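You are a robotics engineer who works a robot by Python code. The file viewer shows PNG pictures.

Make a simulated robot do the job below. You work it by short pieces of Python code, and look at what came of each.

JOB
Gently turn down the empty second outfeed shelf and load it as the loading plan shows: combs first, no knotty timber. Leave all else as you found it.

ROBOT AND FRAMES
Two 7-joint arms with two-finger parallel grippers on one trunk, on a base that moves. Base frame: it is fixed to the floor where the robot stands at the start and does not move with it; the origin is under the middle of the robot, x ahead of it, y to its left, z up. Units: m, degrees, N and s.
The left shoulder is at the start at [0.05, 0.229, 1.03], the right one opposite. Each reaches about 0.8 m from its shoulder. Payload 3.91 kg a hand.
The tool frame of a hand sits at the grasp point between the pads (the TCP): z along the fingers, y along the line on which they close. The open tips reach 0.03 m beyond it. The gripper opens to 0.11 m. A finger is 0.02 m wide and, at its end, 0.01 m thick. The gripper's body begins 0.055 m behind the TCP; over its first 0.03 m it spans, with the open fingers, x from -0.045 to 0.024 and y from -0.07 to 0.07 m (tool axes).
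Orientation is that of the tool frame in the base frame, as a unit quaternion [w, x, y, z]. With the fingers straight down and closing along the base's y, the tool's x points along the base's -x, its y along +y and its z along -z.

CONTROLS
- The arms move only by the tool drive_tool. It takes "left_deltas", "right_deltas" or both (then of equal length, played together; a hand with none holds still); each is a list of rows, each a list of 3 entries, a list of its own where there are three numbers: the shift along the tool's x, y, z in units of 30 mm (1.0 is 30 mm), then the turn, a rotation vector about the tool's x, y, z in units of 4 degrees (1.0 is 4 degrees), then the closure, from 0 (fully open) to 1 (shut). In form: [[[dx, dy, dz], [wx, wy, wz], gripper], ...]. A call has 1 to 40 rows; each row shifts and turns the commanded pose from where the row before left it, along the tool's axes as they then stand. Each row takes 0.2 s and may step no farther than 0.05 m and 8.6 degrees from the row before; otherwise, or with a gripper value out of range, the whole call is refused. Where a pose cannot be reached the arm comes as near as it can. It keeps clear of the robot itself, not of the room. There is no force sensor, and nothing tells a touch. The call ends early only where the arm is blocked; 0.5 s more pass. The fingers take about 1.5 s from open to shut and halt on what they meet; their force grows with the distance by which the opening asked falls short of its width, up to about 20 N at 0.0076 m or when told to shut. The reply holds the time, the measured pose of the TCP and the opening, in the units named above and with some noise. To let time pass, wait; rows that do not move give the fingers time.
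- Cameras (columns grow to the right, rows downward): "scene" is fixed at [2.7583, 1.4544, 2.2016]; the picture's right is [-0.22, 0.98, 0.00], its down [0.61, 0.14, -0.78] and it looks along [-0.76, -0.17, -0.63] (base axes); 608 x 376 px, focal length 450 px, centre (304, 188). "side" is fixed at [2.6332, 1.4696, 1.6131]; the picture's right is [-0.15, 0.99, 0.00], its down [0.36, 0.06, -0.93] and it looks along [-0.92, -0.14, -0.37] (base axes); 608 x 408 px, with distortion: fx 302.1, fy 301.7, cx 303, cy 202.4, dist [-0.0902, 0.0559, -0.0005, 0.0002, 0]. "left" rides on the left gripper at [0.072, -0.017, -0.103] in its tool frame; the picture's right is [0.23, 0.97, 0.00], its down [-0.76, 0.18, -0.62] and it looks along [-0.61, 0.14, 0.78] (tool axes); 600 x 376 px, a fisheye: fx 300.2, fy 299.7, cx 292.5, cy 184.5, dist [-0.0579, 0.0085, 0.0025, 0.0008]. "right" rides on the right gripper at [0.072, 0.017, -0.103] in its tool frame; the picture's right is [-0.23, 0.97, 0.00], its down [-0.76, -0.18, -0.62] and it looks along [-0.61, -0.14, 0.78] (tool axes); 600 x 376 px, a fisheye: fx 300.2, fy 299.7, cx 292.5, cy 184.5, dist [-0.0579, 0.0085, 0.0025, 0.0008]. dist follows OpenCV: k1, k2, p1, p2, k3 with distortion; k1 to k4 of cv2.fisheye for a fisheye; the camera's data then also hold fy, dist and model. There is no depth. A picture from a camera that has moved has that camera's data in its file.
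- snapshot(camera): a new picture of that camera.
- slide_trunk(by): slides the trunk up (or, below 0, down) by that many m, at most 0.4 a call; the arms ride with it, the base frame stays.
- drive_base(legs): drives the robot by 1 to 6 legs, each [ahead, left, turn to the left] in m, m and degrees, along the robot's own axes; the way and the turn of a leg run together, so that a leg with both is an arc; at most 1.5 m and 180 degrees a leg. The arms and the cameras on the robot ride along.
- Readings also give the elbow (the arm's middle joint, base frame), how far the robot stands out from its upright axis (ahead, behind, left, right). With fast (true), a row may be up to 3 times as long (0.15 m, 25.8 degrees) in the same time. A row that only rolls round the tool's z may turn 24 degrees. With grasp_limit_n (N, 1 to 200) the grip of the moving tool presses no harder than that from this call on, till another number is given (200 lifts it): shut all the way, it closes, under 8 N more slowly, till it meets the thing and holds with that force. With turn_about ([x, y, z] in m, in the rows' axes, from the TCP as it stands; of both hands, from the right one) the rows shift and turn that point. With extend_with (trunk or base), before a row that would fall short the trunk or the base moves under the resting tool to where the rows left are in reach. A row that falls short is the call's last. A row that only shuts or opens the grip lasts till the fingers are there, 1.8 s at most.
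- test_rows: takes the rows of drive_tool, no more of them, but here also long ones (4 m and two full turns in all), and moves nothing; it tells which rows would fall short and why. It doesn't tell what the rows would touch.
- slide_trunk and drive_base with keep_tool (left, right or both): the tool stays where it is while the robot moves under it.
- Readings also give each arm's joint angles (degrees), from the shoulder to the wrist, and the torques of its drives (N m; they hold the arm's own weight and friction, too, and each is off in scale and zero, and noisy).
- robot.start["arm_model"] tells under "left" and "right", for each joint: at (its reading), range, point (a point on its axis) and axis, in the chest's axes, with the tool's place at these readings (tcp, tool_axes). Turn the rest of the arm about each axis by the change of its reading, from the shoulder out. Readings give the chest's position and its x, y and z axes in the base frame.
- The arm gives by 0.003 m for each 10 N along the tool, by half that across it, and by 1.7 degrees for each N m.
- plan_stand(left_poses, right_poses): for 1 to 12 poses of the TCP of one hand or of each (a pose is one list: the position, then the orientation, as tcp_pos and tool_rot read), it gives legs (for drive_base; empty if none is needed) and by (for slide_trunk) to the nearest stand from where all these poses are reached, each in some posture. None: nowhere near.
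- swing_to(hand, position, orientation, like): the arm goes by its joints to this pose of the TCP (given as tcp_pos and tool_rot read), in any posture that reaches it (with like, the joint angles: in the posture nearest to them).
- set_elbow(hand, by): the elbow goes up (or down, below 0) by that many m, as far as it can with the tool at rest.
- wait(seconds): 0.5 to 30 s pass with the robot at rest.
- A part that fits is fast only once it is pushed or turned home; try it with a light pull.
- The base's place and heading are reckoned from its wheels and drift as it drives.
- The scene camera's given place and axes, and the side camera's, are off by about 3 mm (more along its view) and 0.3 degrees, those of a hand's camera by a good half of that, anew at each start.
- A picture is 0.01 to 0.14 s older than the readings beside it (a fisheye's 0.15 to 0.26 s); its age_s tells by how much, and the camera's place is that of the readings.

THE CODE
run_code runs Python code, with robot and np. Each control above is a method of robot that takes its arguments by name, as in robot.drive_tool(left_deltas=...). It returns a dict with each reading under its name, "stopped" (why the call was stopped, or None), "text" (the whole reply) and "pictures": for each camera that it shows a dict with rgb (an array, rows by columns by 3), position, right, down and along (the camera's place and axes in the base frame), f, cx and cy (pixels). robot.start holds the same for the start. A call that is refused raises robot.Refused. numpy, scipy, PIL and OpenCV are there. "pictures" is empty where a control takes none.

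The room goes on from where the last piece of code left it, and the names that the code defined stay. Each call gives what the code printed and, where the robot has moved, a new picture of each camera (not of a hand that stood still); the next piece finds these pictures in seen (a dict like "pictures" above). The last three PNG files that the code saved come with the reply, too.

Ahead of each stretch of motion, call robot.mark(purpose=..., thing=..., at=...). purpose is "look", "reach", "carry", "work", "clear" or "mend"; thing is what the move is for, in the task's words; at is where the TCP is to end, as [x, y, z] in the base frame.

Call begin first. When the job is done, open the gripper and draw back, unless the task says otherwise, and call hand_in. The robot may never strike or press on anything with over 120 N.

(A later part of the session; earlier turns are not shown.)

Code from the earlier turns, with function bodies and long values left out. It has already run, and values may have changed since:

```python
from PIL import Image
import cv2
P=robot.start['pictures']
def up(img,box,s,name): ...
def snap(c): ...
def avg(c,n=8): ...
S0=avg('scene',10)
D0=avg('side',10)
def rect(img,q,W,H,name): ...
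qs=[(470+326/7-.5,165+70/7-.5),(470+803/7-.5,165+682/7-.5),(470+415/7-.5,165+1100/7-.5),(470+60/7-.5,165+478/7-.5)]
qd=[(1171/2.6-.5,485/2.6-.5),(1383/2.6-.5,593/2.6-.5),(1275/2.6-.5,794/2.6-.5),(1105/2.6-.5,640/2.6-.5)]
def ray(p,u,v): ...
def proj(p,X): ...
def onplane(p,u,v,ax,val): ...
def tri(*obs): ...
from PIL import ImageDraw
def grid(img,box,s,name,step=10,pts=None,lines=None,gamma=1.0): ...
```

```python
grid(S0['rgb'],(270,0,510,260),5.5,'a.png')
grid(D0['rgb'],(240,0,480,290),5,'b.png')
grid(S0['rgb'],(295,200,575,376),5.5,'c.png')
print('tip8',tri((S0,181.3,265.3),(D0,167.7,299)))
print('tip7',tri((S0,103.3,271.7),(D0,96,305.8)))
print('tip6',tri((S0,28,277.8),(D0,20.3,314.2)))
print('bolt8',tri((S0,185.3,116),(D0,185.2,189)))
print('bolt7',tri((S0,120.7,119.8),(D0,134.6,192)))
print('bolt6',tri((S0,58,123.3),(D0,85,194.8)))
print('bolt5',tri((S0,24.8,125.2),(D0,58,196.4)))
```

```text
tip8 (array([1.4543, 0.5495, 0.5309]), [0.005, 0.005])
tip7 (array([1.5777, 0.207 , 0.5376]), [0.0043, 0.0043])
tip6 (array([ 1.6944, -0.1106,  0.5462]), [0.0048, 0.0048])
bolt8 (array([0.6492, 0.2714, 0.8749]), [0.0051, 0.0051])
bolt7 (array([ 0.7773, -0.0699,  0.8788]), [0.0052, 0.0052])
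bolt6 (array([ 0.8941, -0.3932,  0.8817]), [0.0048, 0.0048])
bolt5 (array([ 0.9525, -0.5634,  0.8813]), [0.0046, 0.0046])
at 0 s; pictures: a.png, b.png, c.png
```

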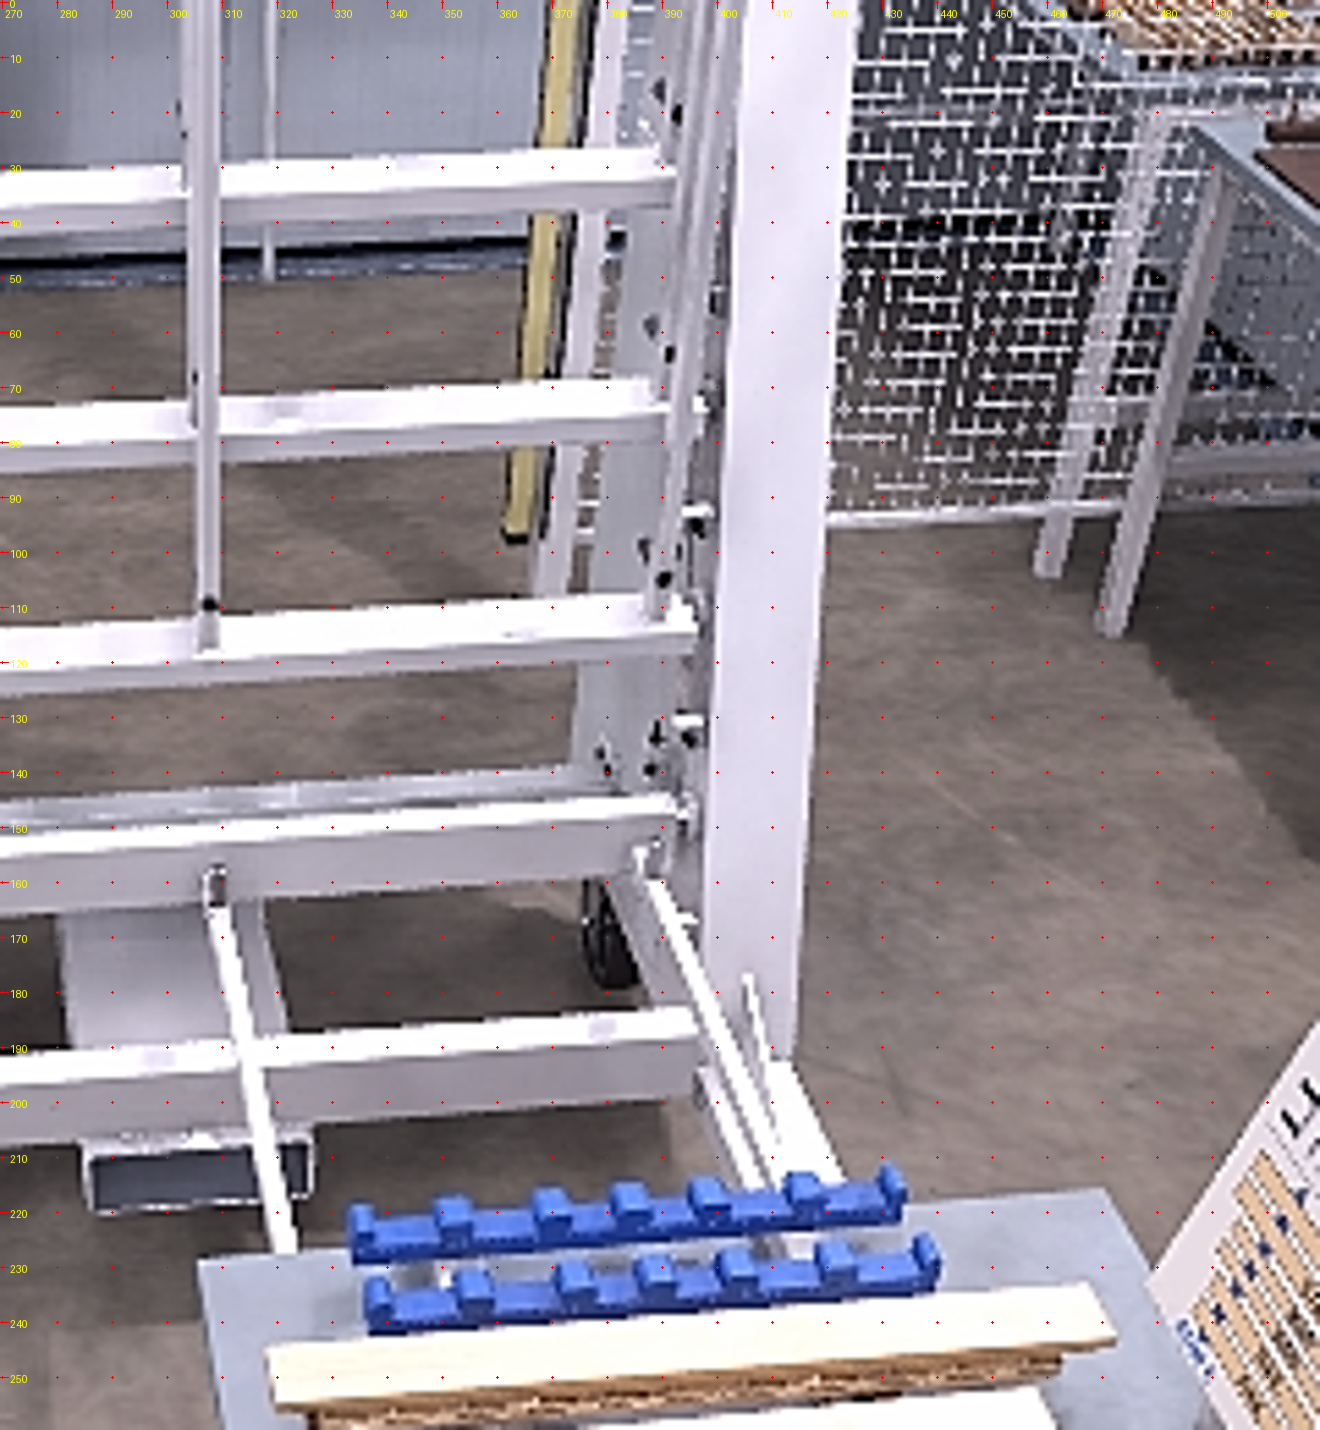

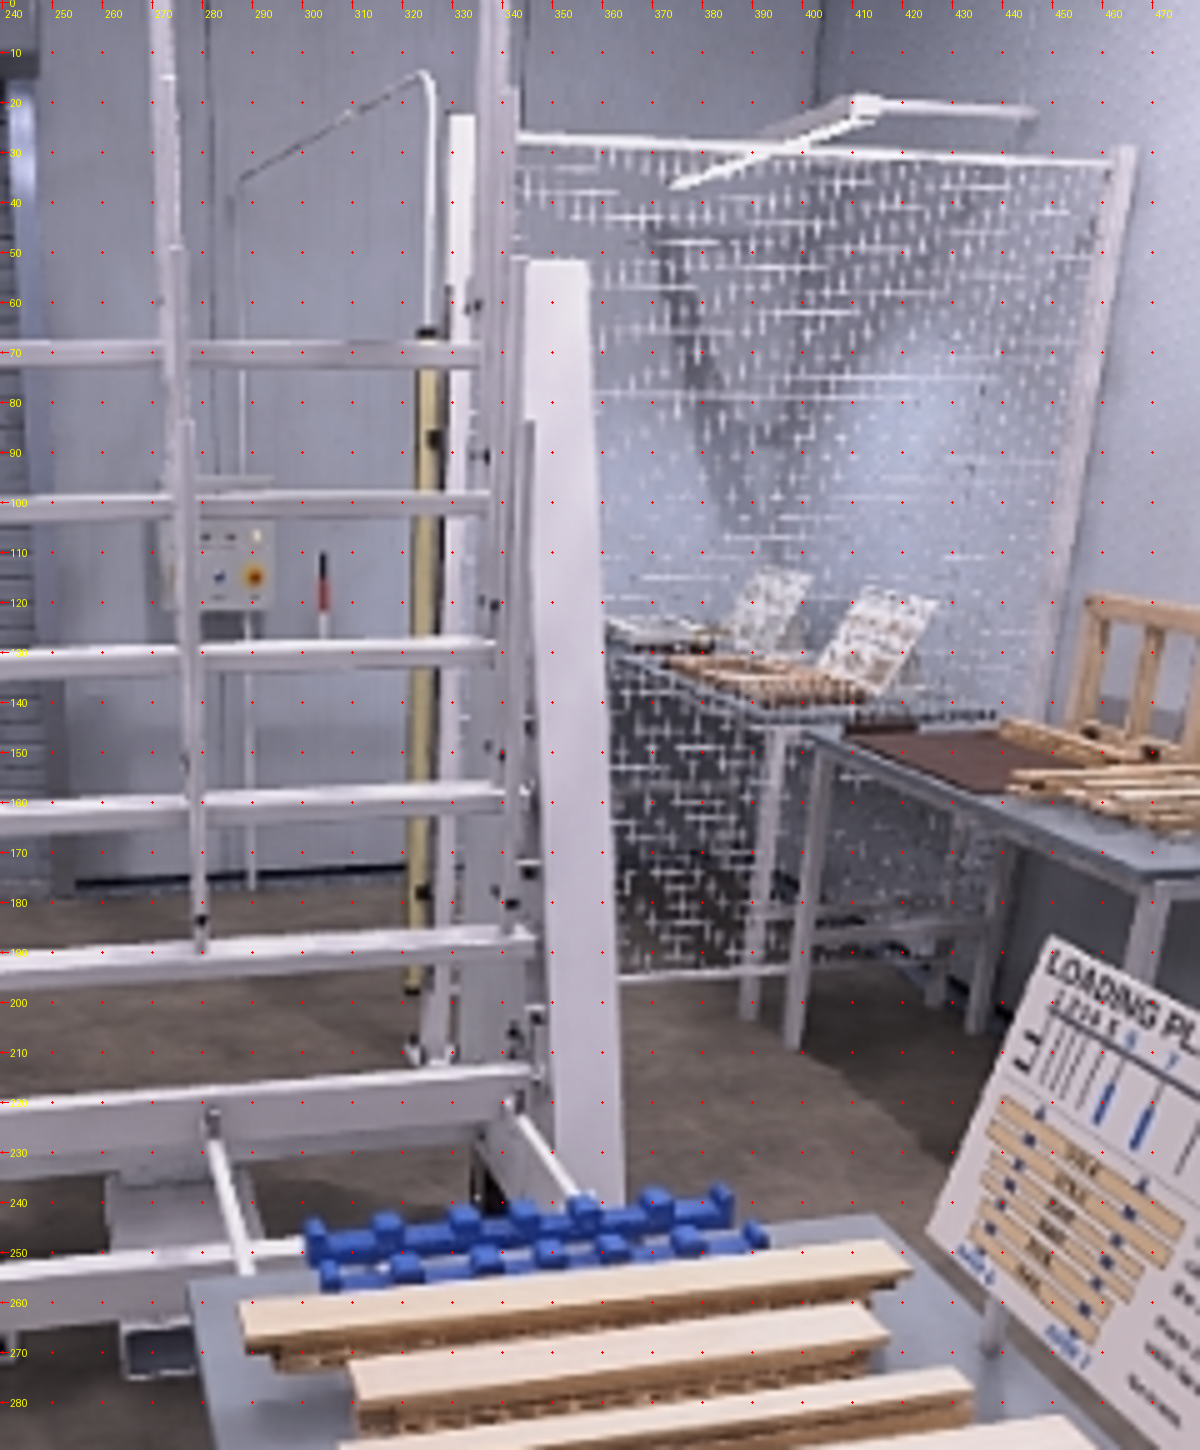

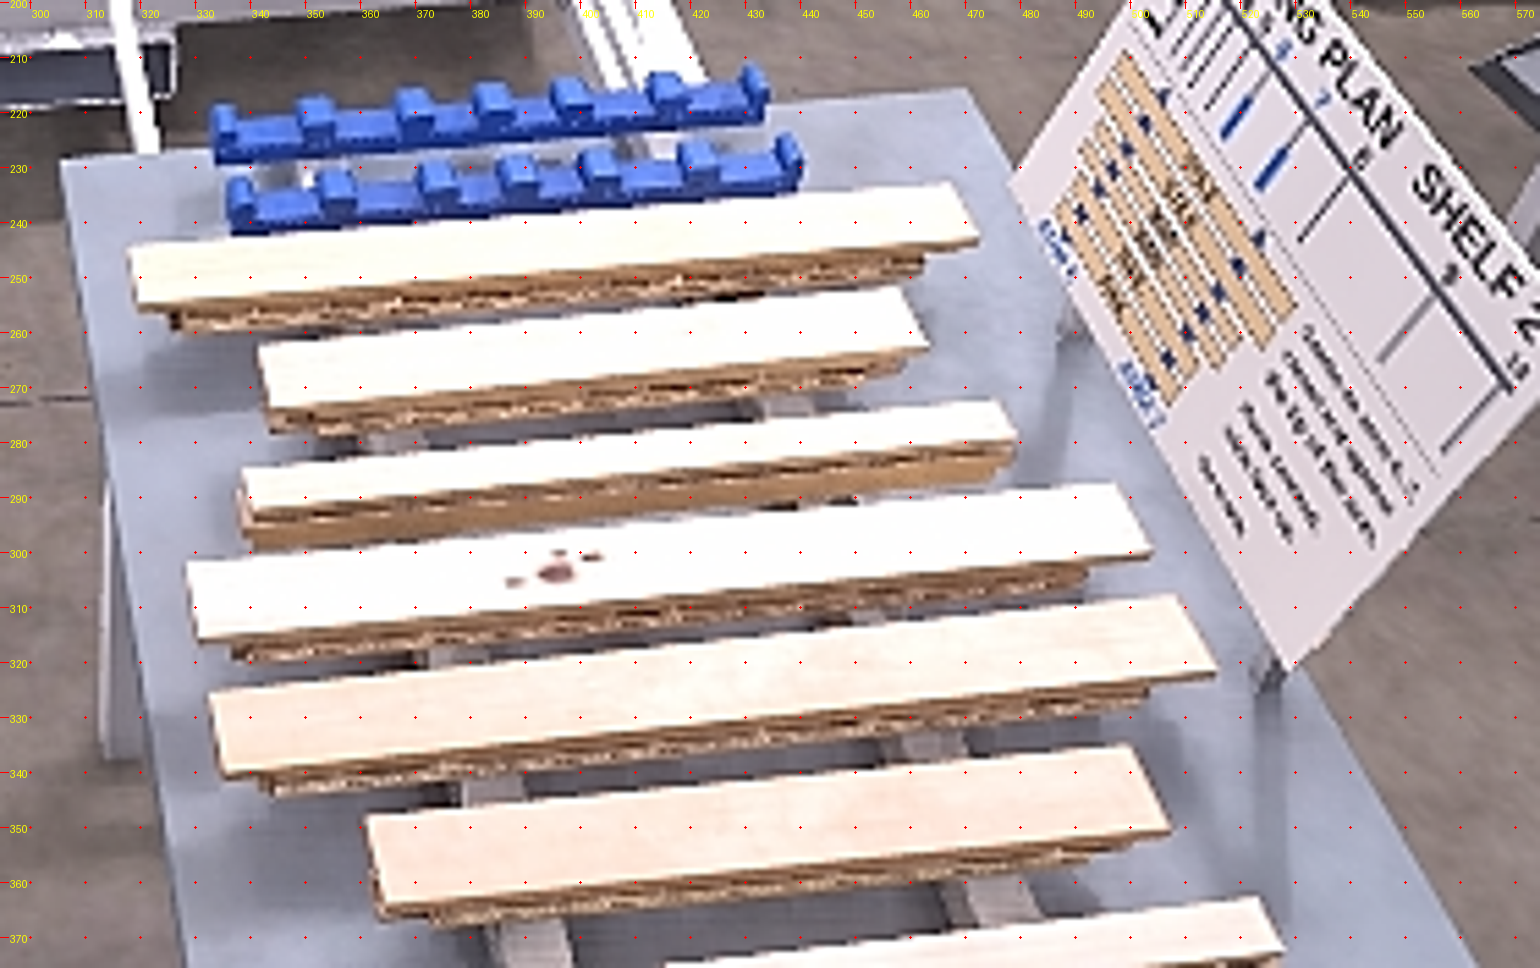

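```python
def T(n,a,b):
    X,e=tri((S0,*a),(D0,*b)); print(n,X,e); return X
T('bolt9',(307.7,109.3),(279.7,183.5))
T('bolt10',(390.2,105),(342,180.2))
T('tableFL',(305.5,228.7),(277.5,256))
T('tableFR',(470.5,215.8),(414.6,242.7))
T('fence post foot',(460,104),(389.3,203))
T('table2 leg',(471.5,115),(398,209))
T('light curtain bottom',(363.3,97.5),(321.7,197.7))
T('plan TL',qs[0],qd[0]);T('plan TR',qs[1],qd[1]);T('plan BR',qs[2],qd[2]);T('plan BL',qs[3],qd[3])
T('knot',(395.3,303.5),(270+559/6-.5,220+482/6-.5))
T('fork pocket',(286,219.7),(265,274.7))
for n,p,u,v in [('fence foot',S0,460,104),('fence foot',D0,389.3,203),('leg',S0,471.5,115),('leg',D0,398,209),('LC right foot',D0,326,212),('LC left foot',D0,42,233),('table leg',S0,316,337.5),('table leg',D0,291.5,371),('wheel',S0,381,179),('table3 leg',D0,555,288),('wall',D0,283,175),('wall',D0,60,187),('wall',D0,560,285)]:
    print(n,onplane(p,u,v,2,0))
def topmap(p,z,name,xr=(-3,3.2),yr=(-3,4.5),s=150,ang=0):
    xs=np.arange(xr[0],xr[1],1/s); ys=np.arange(yr[0],yr[1],1/s)
    Y,X=np.meshgrid(ys,xs); c,s_=np.cos(np.radians(ang)),np.sin(np.radians(ang))
    W=np.stack([c*X.ravel()-s_*Y.ravel(),s_*X.ravel()+c*Y.ravel(),np.full(X.size,z)],1)
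    uv=proj(p,W); dd=(W-p['position']); dd/=np.linalg.norm(dd,axis=1)[:,None]
    uv[dd@p['along']<0.4]=-100
    o=cv2.remap(p['rgb'],uv[:,0].reshape(X.shape).astype(np.float32),uv[:,1].reshape(X.shape).astype(np.float32),cv2.INTER_CUBIC)
    im=Image.fromarray(o); d=ImageDraw.Draw(im)
    st=0.5 if s<400 else (0.1 if s<1500 else 0.05)
    for x in np.arange(np.ceil(xr[0]/st)*st,xr[1],st):
        d.text((2,(x-xr[0])*s-5),'%.2f'%x,fill=(255,255,0))
        for y in np.arange(np.ceil(yr[0]/st)*st,yr[1],st):
            a,b=(y-yr[0])*s,(x-xr[0])*s; d.ellipse([a-1.5,b-1.5,a+1.5,b+1.5],fill=(255,0,0))
    for y in np.arange(np.ceil(yr[0]/st)*st,yr[1],st): d.text(((y-yr[0])*s-8,2),'%.2f'%y,fill=(255,255,0))
    im.save(name); return im
topmap(D0,0,'a.png',s=180); topmap(S0,0,'b.png',s=180)
```

```text
bolt9 [0.4096 0.9525 0.8722] [0.0052, 0.0052]
bolt10 [0.2417 1.4351 0.8695] [0.0026, 0.0026]
tableFL [1.3263 1.1419 0.7838] [0.0027, 0.0027]
tableFR [1.0609 1.8778 0.7726] [0.0027, 0.0027]
fence post foot [-1.656   2.1243 -0.0407] [0.0043, 0.0043]
table2 leg [-1.4747  2.2294 -0.0557] [0.0053, 0.0053]
light curtain bottom [-1.1648  1.159   0.1738] [0.0084, 0.0084]
plan TL [1.2841 1.9348 1.1902] [0.0016, 0.0016]
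plan TR [1.6972 2.069  1.1935] [0.0025, 0.0025]
plan BR [1.7084 2.0047 0.8876] [0.0003, 0.0003]
plan BL [1.2954 1.8673 0.8849] [0.0037, 0.0037]
knot [1.7182 1.5565 0.8711] [0.002, 0.002]
fork pocket [0.6432 0.8599 0.162 ] [0.0044, 0.0044]
fence foot [-1.5754  2.1164  0.    ]
fence foot [-1.551  2.104  0.   ]
leg [-1.3694  2.2154 -0.    ]
leg [-1.3384  2.1989  0.    ]
LC right foot [-1.0882  1.2196  0.    ]
LC left foot [ 0.0542 -2.0542  0.    ]
table leg [1.361  1.2133 0.    ]
table leg [1.3724 1.2085 0.    ]
wheel [-0.1532  1.4408  0.    ]
table3 leg [0.2721 3.3096 0.    ]
wall [-2.7155  0.2814  0.    ]
wall [-1.4708 -3.4074  0.    ]
wall [0.2202 3.379  0.    ]
at 0 s; pictures: a.png, b.png
```

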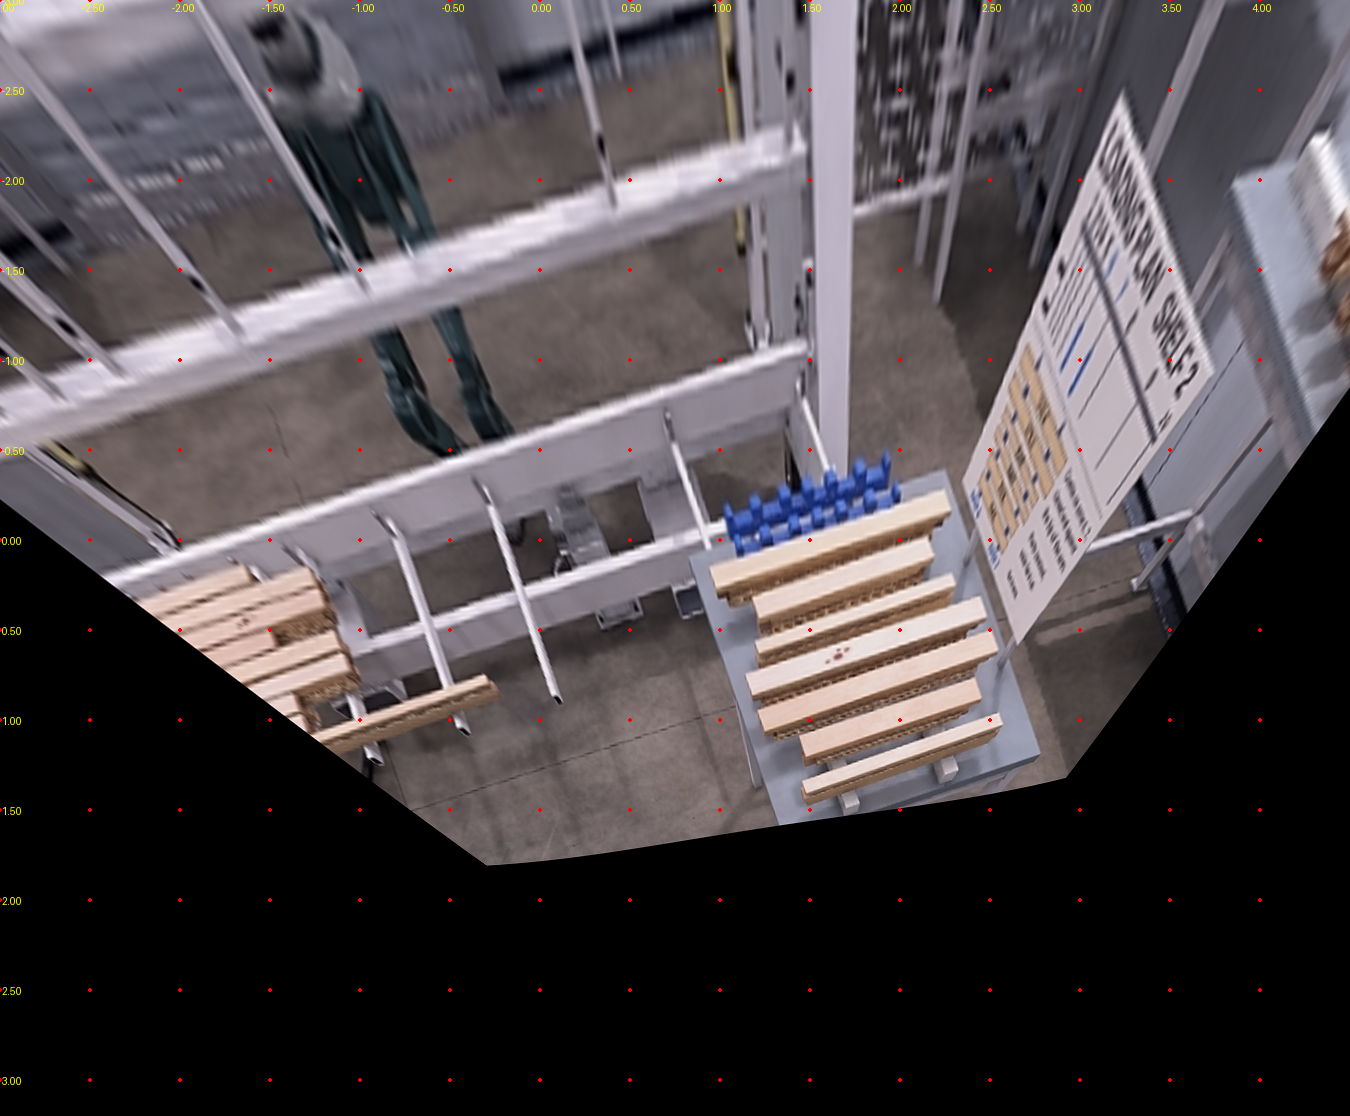

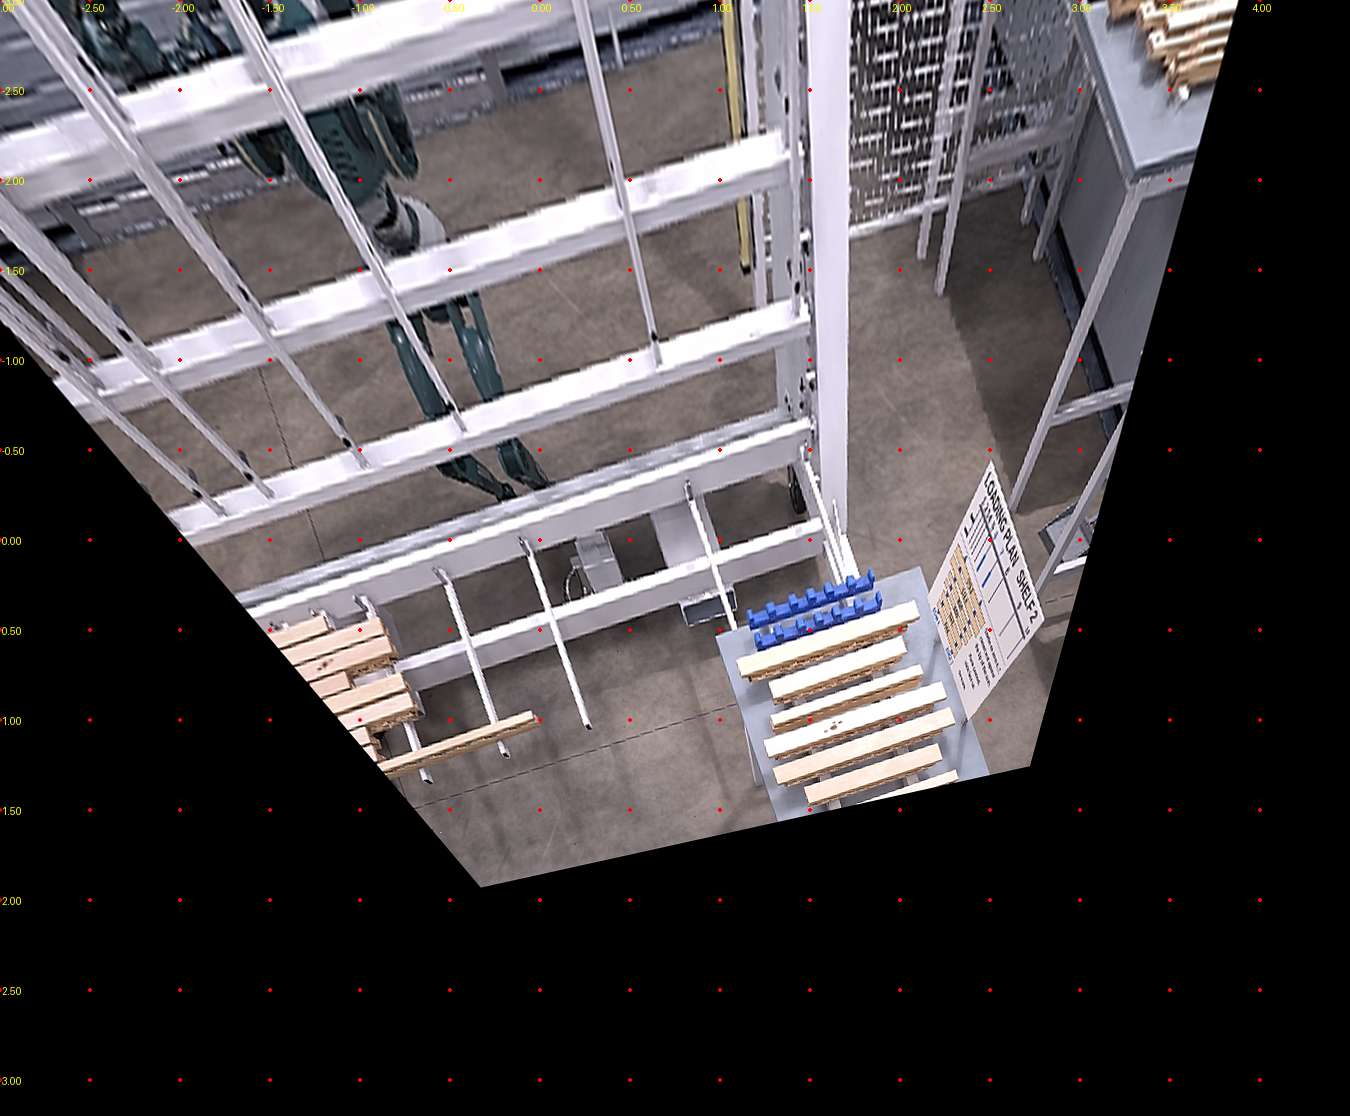

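```python
L0=avg('left',6); R0=avg('right',6)
grid(L0['rgb'],(0,0,600,376),2.6,'a.png',step=20)
grid(R0['rgb'],(0,0,600,376),2.6,'b.png',step=20)
topmap(R0,0,'c.png',xr=(-1.5,2.5),yr=(-3.5,2.5),s=220,ang=19.7);
```

```text
at 0 s; pictures: a.png, b.png, c.png
```

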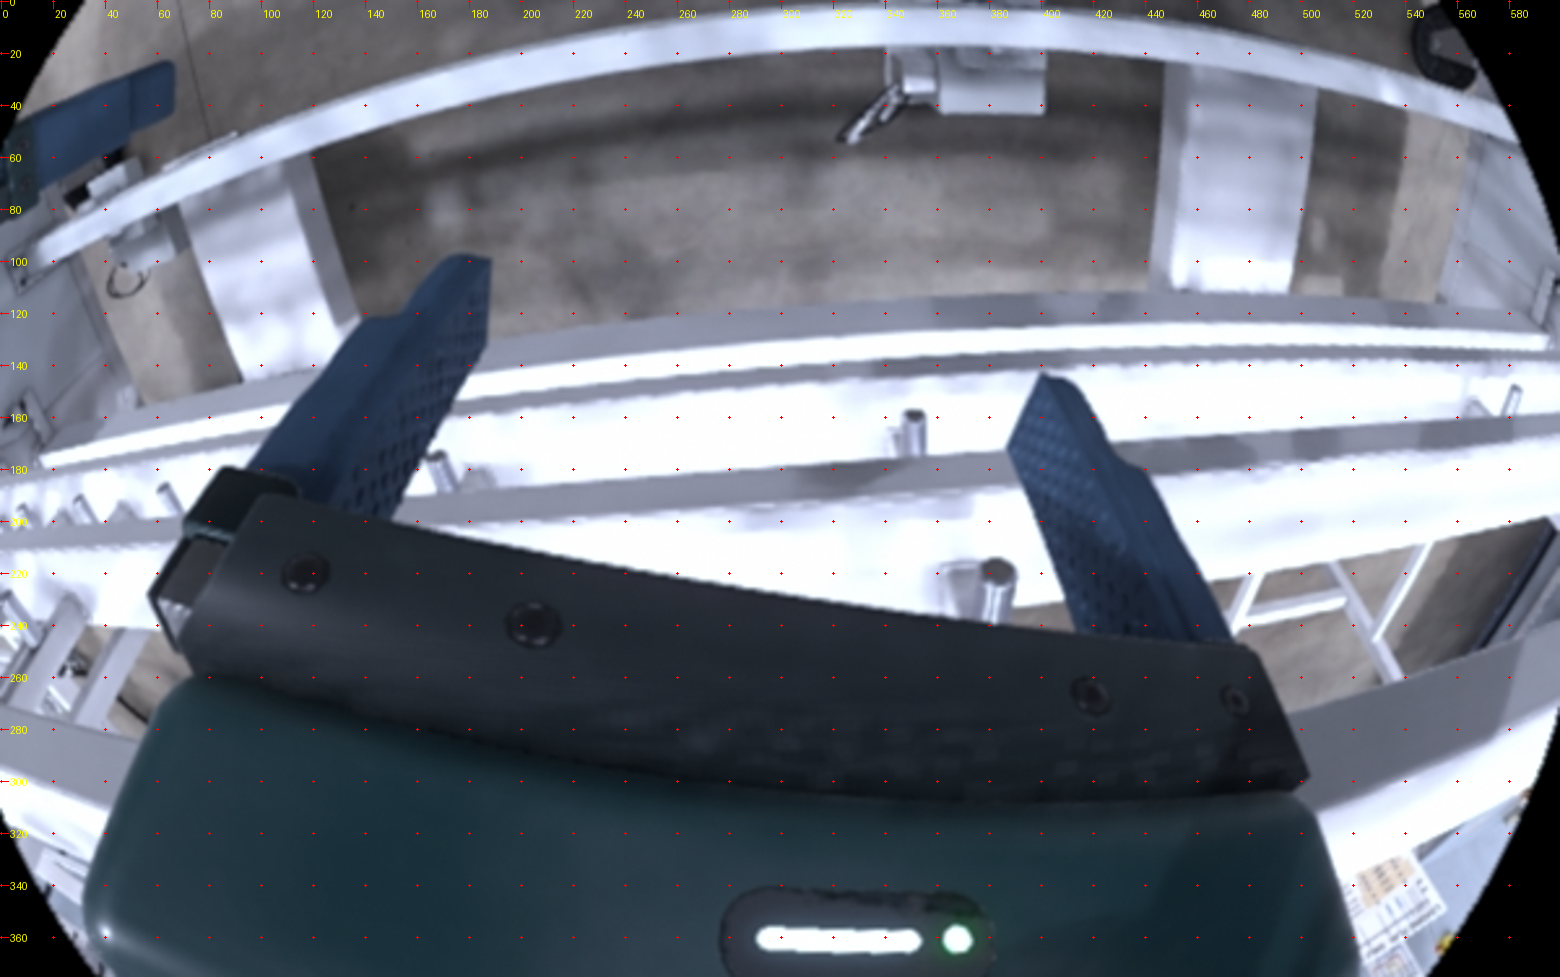

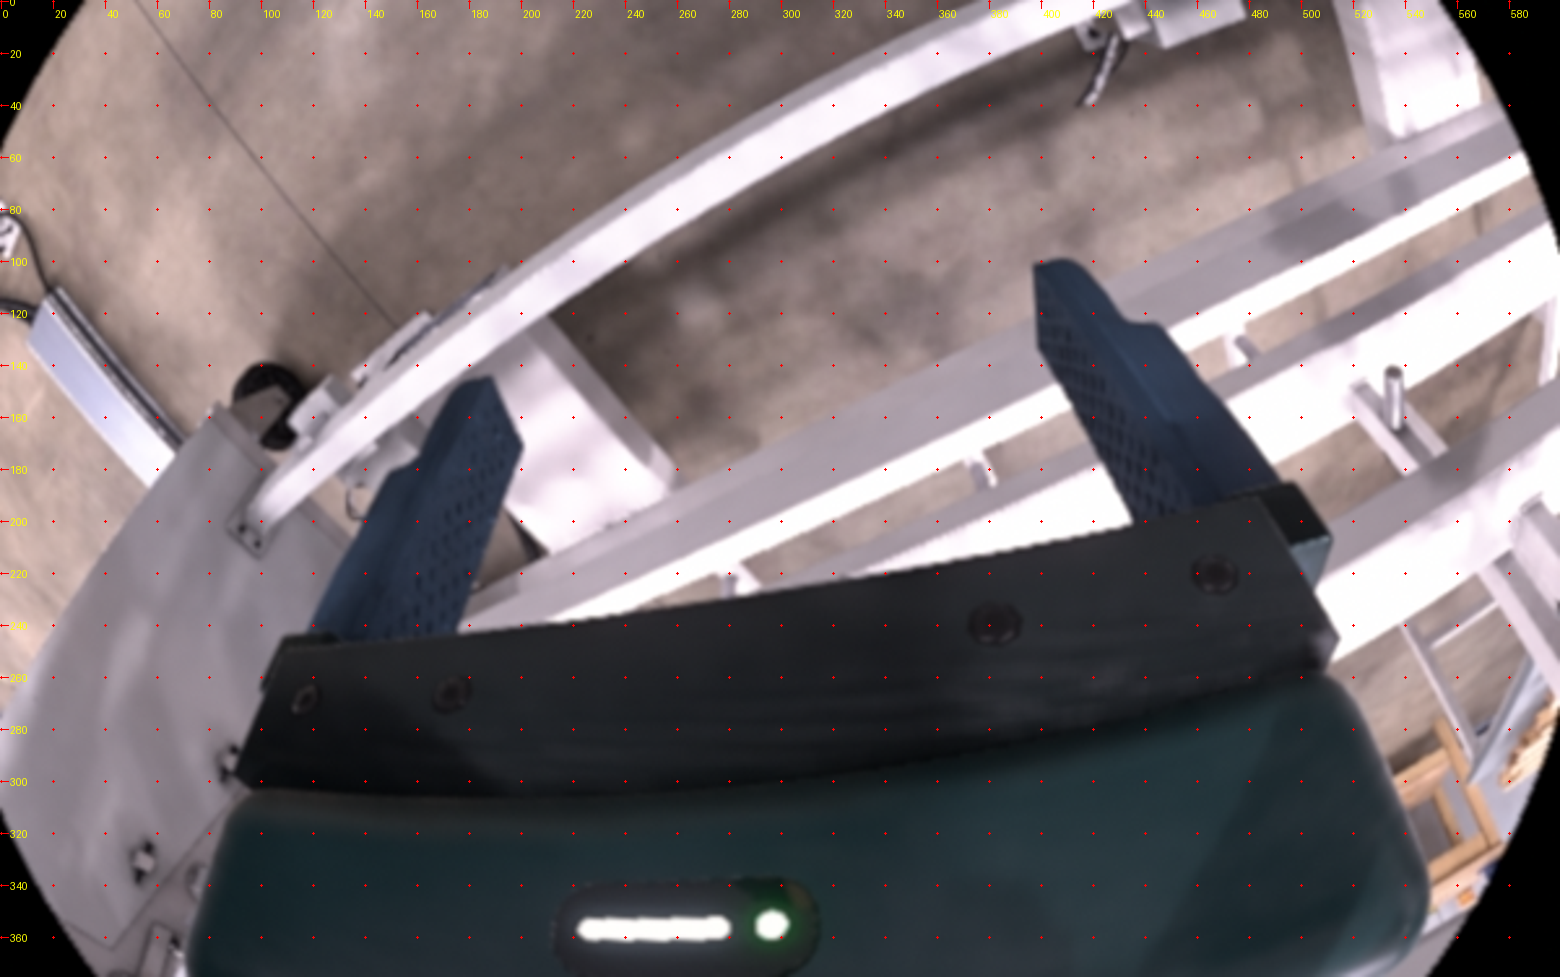

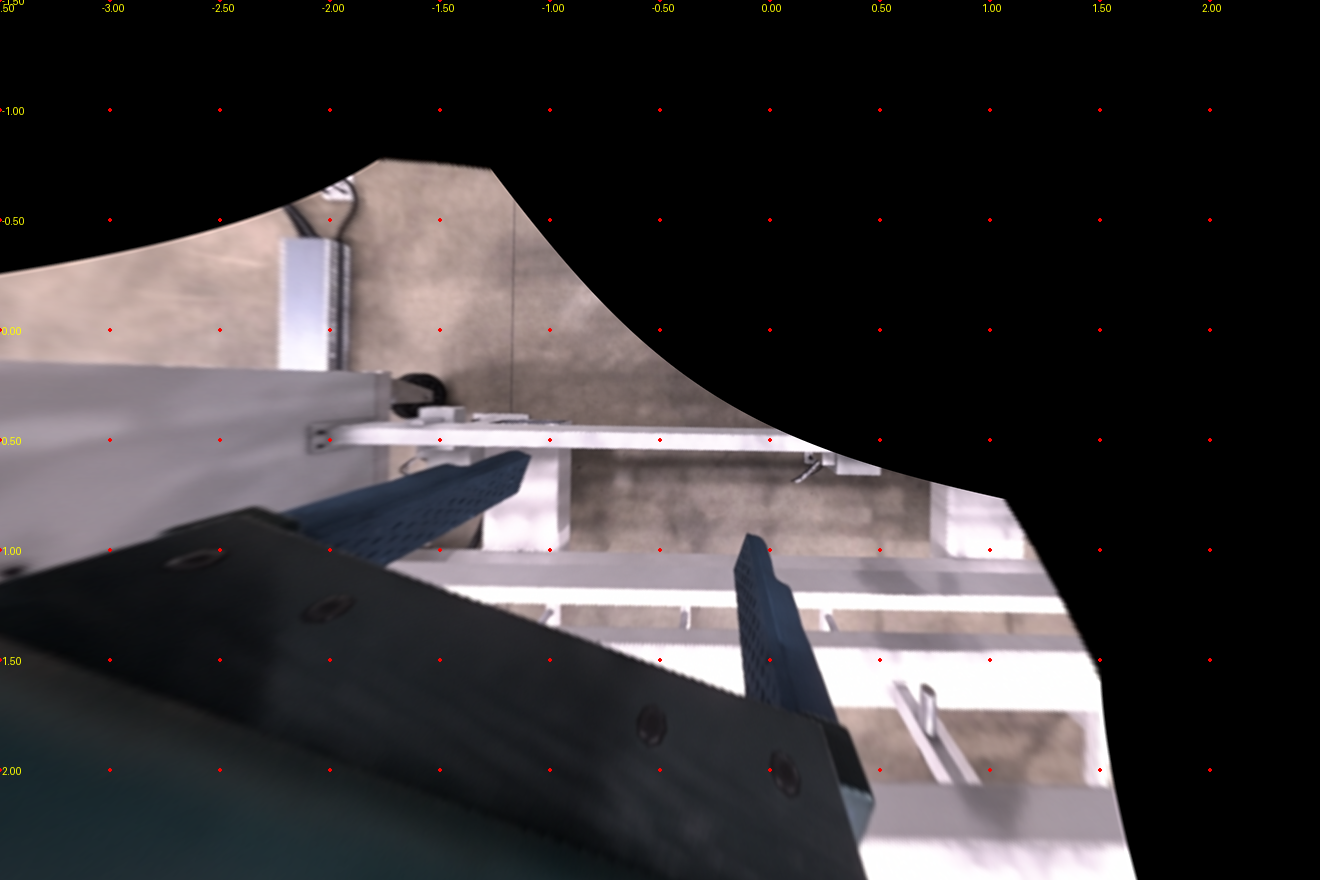

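```python
import time
from scipy.spatial.transform import Rotation as Rot
from scipy.optimize import least_squares
AM=robot.start['arm_model']
def fk(h,q,full=False):
    m=AM[h]; R=np.eye(3); t=np.zeros(3); pts=[]
    for i in range(7):
        a=np.array(m['axis'][i]); a=a/np.linalg.norm(a); p=np.array(m['point'][i]); pts.append(R@p+t)
        Ri=Rot.from_rotvec(a*np.radians(q[i]-m['at'][i])).as_matrix()
        t=R@(p-Ri@p)+t; R=R@Ri
    P_=R@np.array(m['tcp'])+t; A=R@np.array(m['tool_axes']).T
    return (P_,A,np.array(pts)) if full else (P_,A)
for h in ('left','right'):
    p,A,pts=fk(h,[0]*7,True); print(h,p);print(A);print(pts)
ANG=19.7
def RZ(a): return Rot.from_euler('z',a,degrees=True).as_matrix()
RR=RZ(ANG)
toR=lambda X:np.array(X)@RR
frR=lambda X:np.array(X)@RR.T
def onR(p,u,v,ax,val):
    o,d=ray(p,u,v); o=toR(o); d=toR(d); return o+d*(val-o[ax])/d[ax]
def TR(n,a,b):
    X,e=tri((S0,*a),(D0,*b)); print(n,toR(X),e); return toR(X)
TR('s3 bolt10',(391.2,63.8),(340.2,150.6)); TR('s4 bolt10',(392.6,20.3),(338.5,120.6))
TR('s2 bolt10',(390.2,105),(342,180.2))
TR('s2 pin10',(386.8,99),(338.8,177.8))
for n,u,v in [('s2 bolt7',134.6,192),('s3',132.3,159.3),('s4',129.5,126.7),('s5',127,93.5),('s6',124.3,60),('s2 tip',114.5,85.5),('s3 tip',111,48),('s4 tip',107,9.5),('s2 root',136.5,198)]:
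    print(n,onR(D0,u,v,1,-0.328))
print('tip10',onR(D0,345,84,1,1.27),'tip9',onR(D0,277,84,1,0.759),'tip8',onR(D0,171.5,85,1,0.036))
for uv in [(376,100),(373.5,138),(381,50)]: print('plate',onR(S0,*uv,1,1.33))
for uv in [(570,45),(555,115)]: print('plateL',onR(L0,*uv,1,1.33))
print('wheel',onR(L0,545,10,2,0.08),onR(L0,565,30,2,0.08))
grid(D0['rgb'],(120,95,240,255),7,'a.png'); grid(S0['rgb'],(90,0,250,200),6,'b.png')
```

```text
left [ 0.0499  0.229  -0.8   ]
[[-1.      0.     -0.0001]
 [ 0.      1.     -0.0001]
 [ 0.0001 -0.0001 -1.    ]]
[[ 0.05    0.1646  0.    ]
 [ 0.05    0.229   0.    ]
 [ 0.05    0.229  -0.093 ]
 [ 0.07    0.2291 -0.31  ]
 [ 0.05    0.229  -0.406 ]
 [ 0.0499  0.2291 -0.61  ]
 [ 0.05    0.229  -0.665 ]]
right [ 0.0499 -0.2291 -0.8001]
[[-1.      0.0002  0.    ]
 [ 0.0002  1.      0.    ]
 [-0.      0.     -1.    ]]
[[ 0.05   -0.1646  0.    ]
 [ 0.05   -0.229   0.    ]
 [ 0.05   -0.229  -0.0929]
 [ 0.07   -0.229  -0.31  ]
 [ 0.0499 -0.229  -0.4061]
 [ 0.0499 -0.2291 -0.6101]
 [ 0.05   -0.2291 -0.6651]]
s3 bolt10 [0.6282 1.2706 1.0983] [0.0028, 0.0028]
s4 bolt10 [0.5662 1.2664 1.3331] [0.0034, 0.0034]
s2 bolt10 [0.7113 1.2696 0.8695] [0.0026, 0.0026]
s2 pin10 [0.6207 1.2724 0.8628] [0.0041, 0.0041]
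s2 bolt7 [ 0.7228 -0.328   0.882 ]
s3 [ 0.6354 -0.328   1.1077]
s4 [ 0.5621 -0.328   1.3351]
s5 [ 0.4827 -0.328   1.5645]
s6 [ 0.4063 -0.328   1.7944]
s2 tip [ 0.6887 -0.328   1.62  ]
s3 tip [ 0.6157 -0.328   1.8511]
s4 tip [ 0.5421 -0.328   2.0821]
s2 root [ 0.711  -0.328   0.8302]
tip10 [0.6708 1.27   1.6156] tip9 [0.6574 0.759  1.6149] tip8 [0.6961 0.036  1.6172]
plate [0.2272 1.33   0.6459]
plate [0.2708 1.33   0.3479]
plate [0.2144 1.33   1.0152]
plateL [0.456 1.33  0.277]
plateL [0.8661 1.33   0.2695]
wheel [0.3167 1.3028 0.08  ] [0.3949 1.5106 0.08  ]
at 0 s; pictures: a.png, b.png
```

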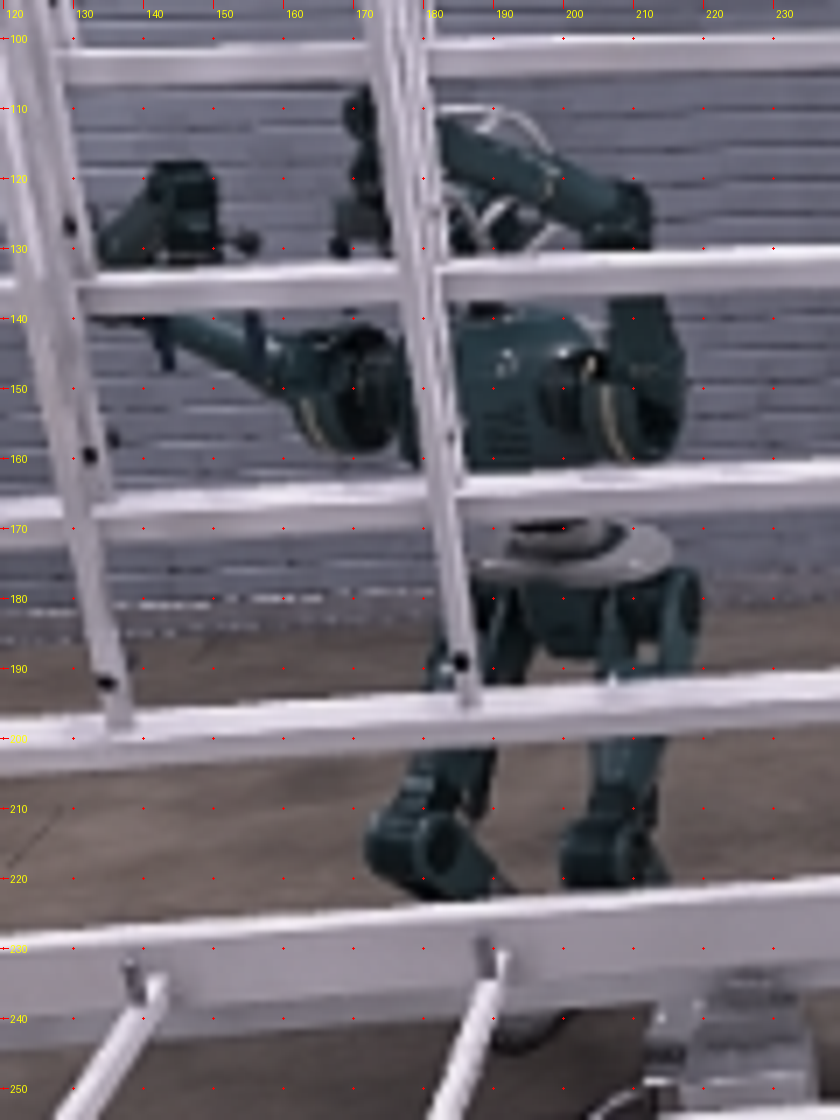

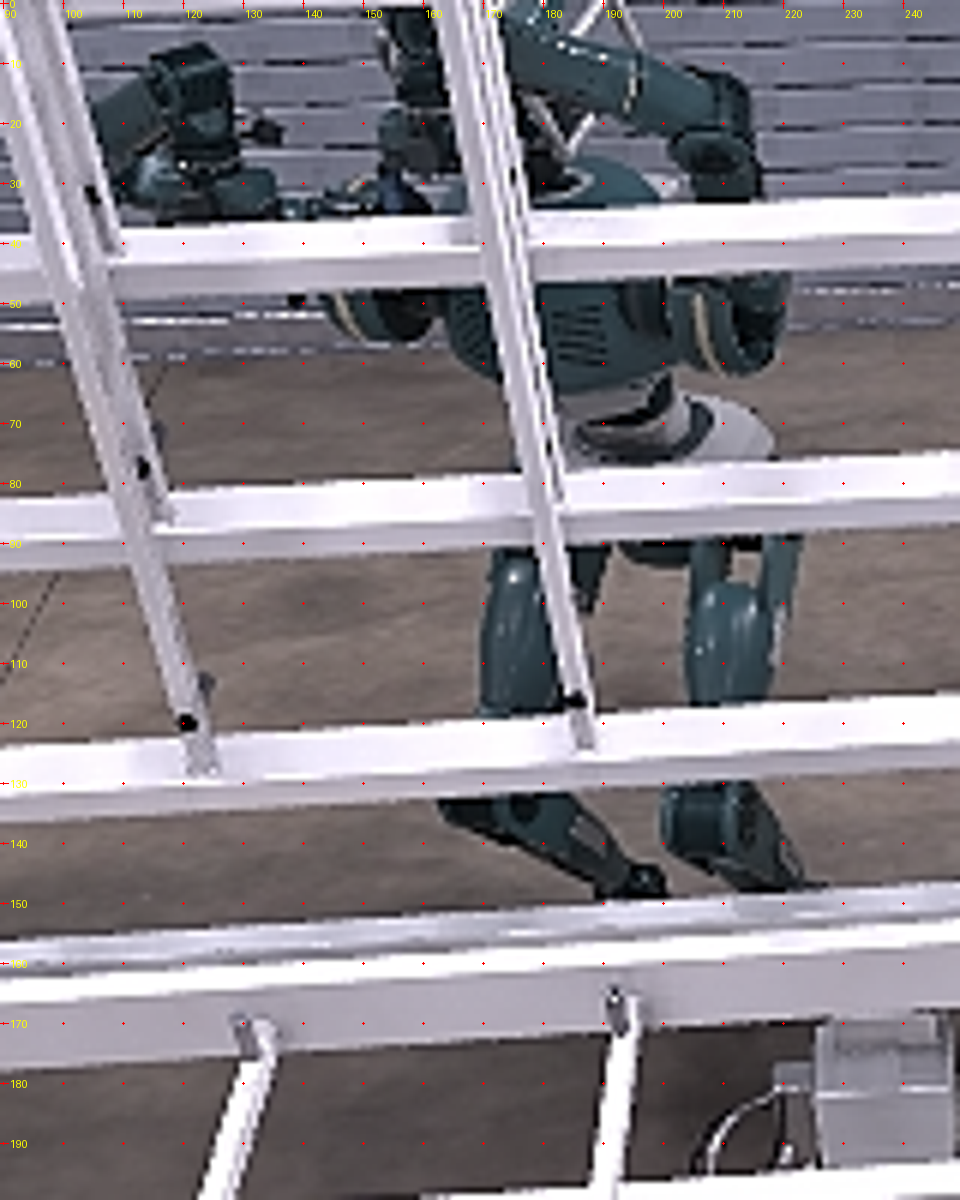

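```python
TR('t2 far corner',(486,22.5),(401,146.5)); TR('t2 near corner',(574,95),(470,174.5))
print('t3 corner',onR(D0,501,199,2,0.78),onR(D0,607,243,2,0.78))
print('table end',onR(D0,556,378,2,0.78),onR(D0,470,402,2,0.78),onR(D0,307,407,2,0.78))
TR('s1 pin8',(191.8,165.5),(188.5,229.5)); TR('s1 pin7',(129.8,169.5),(138,232.5)); TR('s1 pin9',(308.8,158.3),(282.2,222.2))
print('cover',onR(S0,414,192,2,0.27),onR(S0,398,200,2,0.27),onR(D0,357,52,1,1.47),onR(D0,345,52,1,1.37))
for h in ('left','right'):
    for i in range(7):
        q=np.zeros(7); p0,A0=fk(h,q); q[i]=10; p,A=fk(h,q); print(h,i,Rot.from_matrix(A@A0.T).as_rotvec(degrees=True).round(1))
for h in ('left','right'):
    for q in ([-10,3,0,130,-90,70,-90],[0,3,-10,130,-90,70,-90],[-10,3,0,120,-90,60,-90]):
        p,A,pts=fk(h,q,True); print(h,q,p,'z',A[:,2],'x',A[:,0],'elbow',pts[3])
```

```text
t2 far corner [-0.7413  2.5742  0.8253] [0.0062, 0.0062]
t2 near corner [0.7154 2.4867 0.8574] [0.0069, 0.0069]
t3 corner [1.1458 2.4555 0.78  ] [1.8688 2.4826 0.78  ]
table end [2.5006 1.3801 0.78  ] [2.5174 1.0692 0.78  ] [2.4385 0.6125 0.78  ]
s1 pin8 [0.7736 0.0307 0.5681] [0.0061, 0.0061]
s1 pin7 [ 0.8011 -0.3308  0.5902] [0.0068, 0.0068]
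s1 pin9 [0.792  0.7578 0.573 ] [0.0032, 0.0032]
cover [0.8464 1.4737 0.27  ] [0.9138 1.3424 0.27  ] [0.3539 1.47   1.8711] [0.3389 1.37   1.8698]
left 0 [ -0. -10.  -0.]
left 1 [10.  0. -0.]
left 2 [ 0.  0. 10.]
left 3 [ -0. -10.   0.]
left 4 [ 0.  0. 10.]
left 5 [ -0. -10.   0.]
left 6 [ 0.  0. 10.]
right 0 [ -0. -10.   0.]
right 1 [-10.  -0.   0.]
right 2 [ -0.  -0. -10.]
right 3 [ -0. -10.   0.]
right 4 [  0.  -0. -10.]
right 5 [ -0. -10.   0.]
right 6 [  0.   0. -10.]
left [-10, 3, 0, 130, -90, 70, -90] [ 0.3403  0.0555 -0.1527] z [ 0.2876 -0.9499  0.1222] x [-0.5    -0.0401  0.8651] elbow [ 0.0159  0.2453 -0.3083]
left [0, 3, -10, 130, -90, 70, -90] [ 0.3267  0.004  -0.1026] z [ 0.0949 -0.9811  0.1687] x [-0.6328  0.0714  0.771 ] elbow [ 0.0697  0.2419 -0.3097]
left [-10, 3, 0, 120, -90, 60, -90] [ 0.3924  0.0715 -0.2008] z [ 0.4619 -0.8779  0.1259] x [-0.342  -0.0453  0.9386] elbow [ 0.0159  0.2453 -0.3083]
right [-10, 3, 0, 130, -90, 70, -90] [ 0.3403 -0.0555 -0.1527] z [0.2877 0.9499 0.1221] x [-0.5001  0.0403  0.865 ] elbow [ 0.0159 -0.2452 -0.3084]
right [0, 3, -10, 130, -90, 70, -90] [ 0.3266 -0.004  -0.1026] z [0.0949 0.9811 0.1685] x [-0.633  -0.0712  0.7709] elbow [ 0.0697 -0.2418 -0.3098]
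right [-10, 3, 0, 120, -90, 60, -90] [ 0.3924 -0.0715 -0.2007] z [0.462  0.8779 0.1259] x [-0.3422  0.0455  0.9385] elbow [ 0.0159 -0.2452 -0.3084]
at 0 s; pictures: none, as the robot has not moved
```

```python
LO=np.array(AM['left']['range'])[:,0]; HI=np.array(AM['left']['range'])[:,1]
def _rot(ax,a):
    c,s=np.cos(a),np.sin(a)
    if ax==0: return np.array([[1,0,0],[0,c,-s],[0,s,c]])
    if ax==1: return np.array([[c,0,s],[0,1,0],[-s,0,c]])
    return np.array([[c,-s,0],[s,c,0],[0,0,1]])
T0=np.diag([-1.,1,-1])
def ikall(h,p,A,n=72):
    # p,A in chest frame; analytic ik over the elbow circle; returns rows q(7), elbow(3)
    p=np.array(p,float); A=np.array(A,float)
    if h=='right':
        M=np.diag([1,-1,1.]); p=M@p; A=M@A@M
    S=np.array([.05,.229,0]); W=p-0.19*A[:,2]; d=W-S; D=np.linalg.norm(d)
    a=np.hypot(.31,.02); b=np.hypot(.30,.02)
    if D>=a+b-1e-4 or D<0.15: return np.zeros((0,10))
    q4=np.pi-np.arccos((a*a+b*b-D*D)/(2*a*b))+np.arctan2(.02,.31)+np.arctan2(.02,.30)
    e0=np.array([.02,0,-.31]); w0=e0+_rot(1,-q4)@np.array([-.02,0,-.30])
    n0=w0/D; n1=d/D; m0=np.array([0,1.,0]); F0=np.stack([n0,m0,np.cross(n0,m0)],1)
    t=np.cross(n1,[0,0,1.]); t/=np.linalg.norm(t); t2=np.cross(n1,t); out=[]
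    for ph in np.linspace(0,2*np.pi,n,endpoint=False):
        m=np.cos(ph)*t+np.sin(ph)*t2; R=np.stack([n1,m,np.cross(n1,m)],1)@F0.T
        q2=-np.arcsin(np.clip(R[1,2],-1,1)); q1=-np.arctan2(R[0,2],R[2,2]); q3=np.arctan2(R[1,0],R[1,1])
        Rw=(R@_rot(1,-q4)).T@A@T0
        b6=np.arccos(np.clip(Rw[2,2],-1,1))
        for sg in (1,-1):
            q5=np.arctan2(sg*Rw[1,2],sg*Rw[0,2]); q7=np.arctan2(sg*Rw[2,1],-sg*Rw[2,0])
            q=np.degrees([q1,q2,q3,q4,q5,-sg*b6,q7]); e=S+R@e0
            if h=='right': e=e*[1,-1,1]
            if np.all(q>=LO) and np.all(q<=HI): out.append(np.r_[q,e])
    return np.array(out) if out else np.zeros((0,10))
def margin(Q): return np.minimum(Q[:,:7]-LO,HI-Q[:,:7]).min(1)
for h in ('left','right'):
    p,A=fk(h,[20,30,-20,90,30,-50,40]); Q=ikall(h,p,A); print(len(Q),np.abs(fk(h,Q[3,:7])[0]-p).max(),np.abs(fk(h,Q[3,:7])[1]-A).max())
PIV=np.array([0.658,1.27,0.805])
def arcpose(th,r=0.70,off=0.04,sx=1,piv=None):
    piv=PIV if piv is None else piv
    t=np.radians(th); rad=np.array([np.sin(t),0,np.cos(t)]); tan=np.array([np.cos(t),0,-np.sin(t)])
    x=sx*rad; z=np.array([0,-1.,0]); return piv+r*rad+off*tan, np.stack([x,np.cross(z,x),z],1)
def tochest(st,p,A):
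    R=RZ(st[2]); return R.T@(p-np.array([st[0],st[1],st[3]])),R.T@A
res=[]
for h in ('right','left'):
  for hd in (0,-30,-60,-90):
    for u in np.arange(0.7,1.45,0.1):
      for w in (1.75,1.85,1.95):
        for z in (1.03,1.13,1.23):
          for sx in (1,-1):
            ms=[]
            for th in (-3,45,90):
                Q=ikall(h,*tochest((u,w,hd,z),*arcpose(th,sx=sx)),n=24)
                if len(Q)==0: break
                ms.append(margin(Q).max())
            else: res.append((round(min(ms),1),h,hd,round(u,2),w,z,sx))
res.sort(reverse=True)
for r_ in res[:25]: print(r_)
print([r_ for r_ in res if r_[1]=='right' and r_[2]==0][:8])
```

```text
63 5.575909418120695e-05 0.00021381372729850634
63 6.554893600030365e-05 0.0001445159885384295
(np.float64(20.2), 'right', -60, np.float64(1.1), 1.85, 1.03, -1)
(np.float64(19.7), 'right', -60, np.float64(1.1), 1.85, 1.03, 1)
(np.float64(18.0), 'right', -60, np.float64(1.2), 1.85, 1.13, 1)
(np.float64(18.0), 'right', -60, np.float64(1.2), 1.85, 1.13, -1)
(np.float64(15.2), 'right', -90, np.float64(1.3), 1.75, 1.13, 1)
(np.float64(15.2), 'right', -90, np.float64(1.3), 1.75, 1.13, -1)
(np.float64(14.9), 'right', -30, np.float64(1.0), 1.85, 1.13, 1)
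(np.float64(14.9), 'right', -30, np.float64(1.0), 1.85, 1.13, -1)
(np.float64(14.5), 'right', -60, np.float64(1.1), 1.75, 1.03, 1)
(np.float64(14.5), 'right', -60, np.float64(1.1), 1.75, 1.03, -1)
(np.float64(14.0), 'right', -30, np.float64(0.9), 1.75, 1.03, 1)
(np.float64(14.0), 'right', -30, np.float64(0.9), 1.75, 1.03, -1)
(np.float64(12.4), 'left', -90, np.float64(0.7), 1.75, 1.03, 1)
(np.float64(12.4), 'left', -90, np.float64(0.7), 1.75, 1.03, -1)
(np.float64(10.5), 'right', -60, np.float64(1.1), 1.75, 1.13, 1)
(np.float64(10.5), 'right', -60, np.float64(1.1), 1.75, 1.13, -1)
(np.float64(8.4), 'right', -30, np.float64(1.0), 1.75, 1.13, 1)
(np.float64(8.4), 'right', -30, np.float64(1.0), 1.75, 1.13, -1)
(np.float64(8.3), 'right', -90, np.float64(1.3), 1.75, 1.23, 1)
(np.float64(8.3), 'right', -90, np.float64(1.3), 1.75, 1.23, -1)
(np.float64(5.8), 'left', -90, np.float64(0.8), 1.75, 1.13, 1)
(np.float64(5.8), 'left', -90, np.float64(0.8), 1.75, 1.13, -1)
(np.float64(4.3), 'right', -60, np.float64(1.2), 1.75, 1.13, 1)
(np.float64(4.3), 'right', -60, np.float64(1.2), 1.75, 1.13, -1)
(np.float64(4.1), 'right', 0, np.float64(0.8), 1.75, 1.03, 1)
[(np.float64(4.1), 'right', 0, np.float64(0.8), 1.75, 1.03, 1), (np.float64(4.1), 'right', 0, np.float64(0.8), 1.75, 1.03, -1), (np.float64(1.8), 'right', 0, np.float64(0.8), 1.85, 1.03, 1), (np.float64(1.8), 'right', 0, np.float64(0.8), 1.85, 1.03, -1)]
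at 0 s; pictures: none, as the robot has not moved
```

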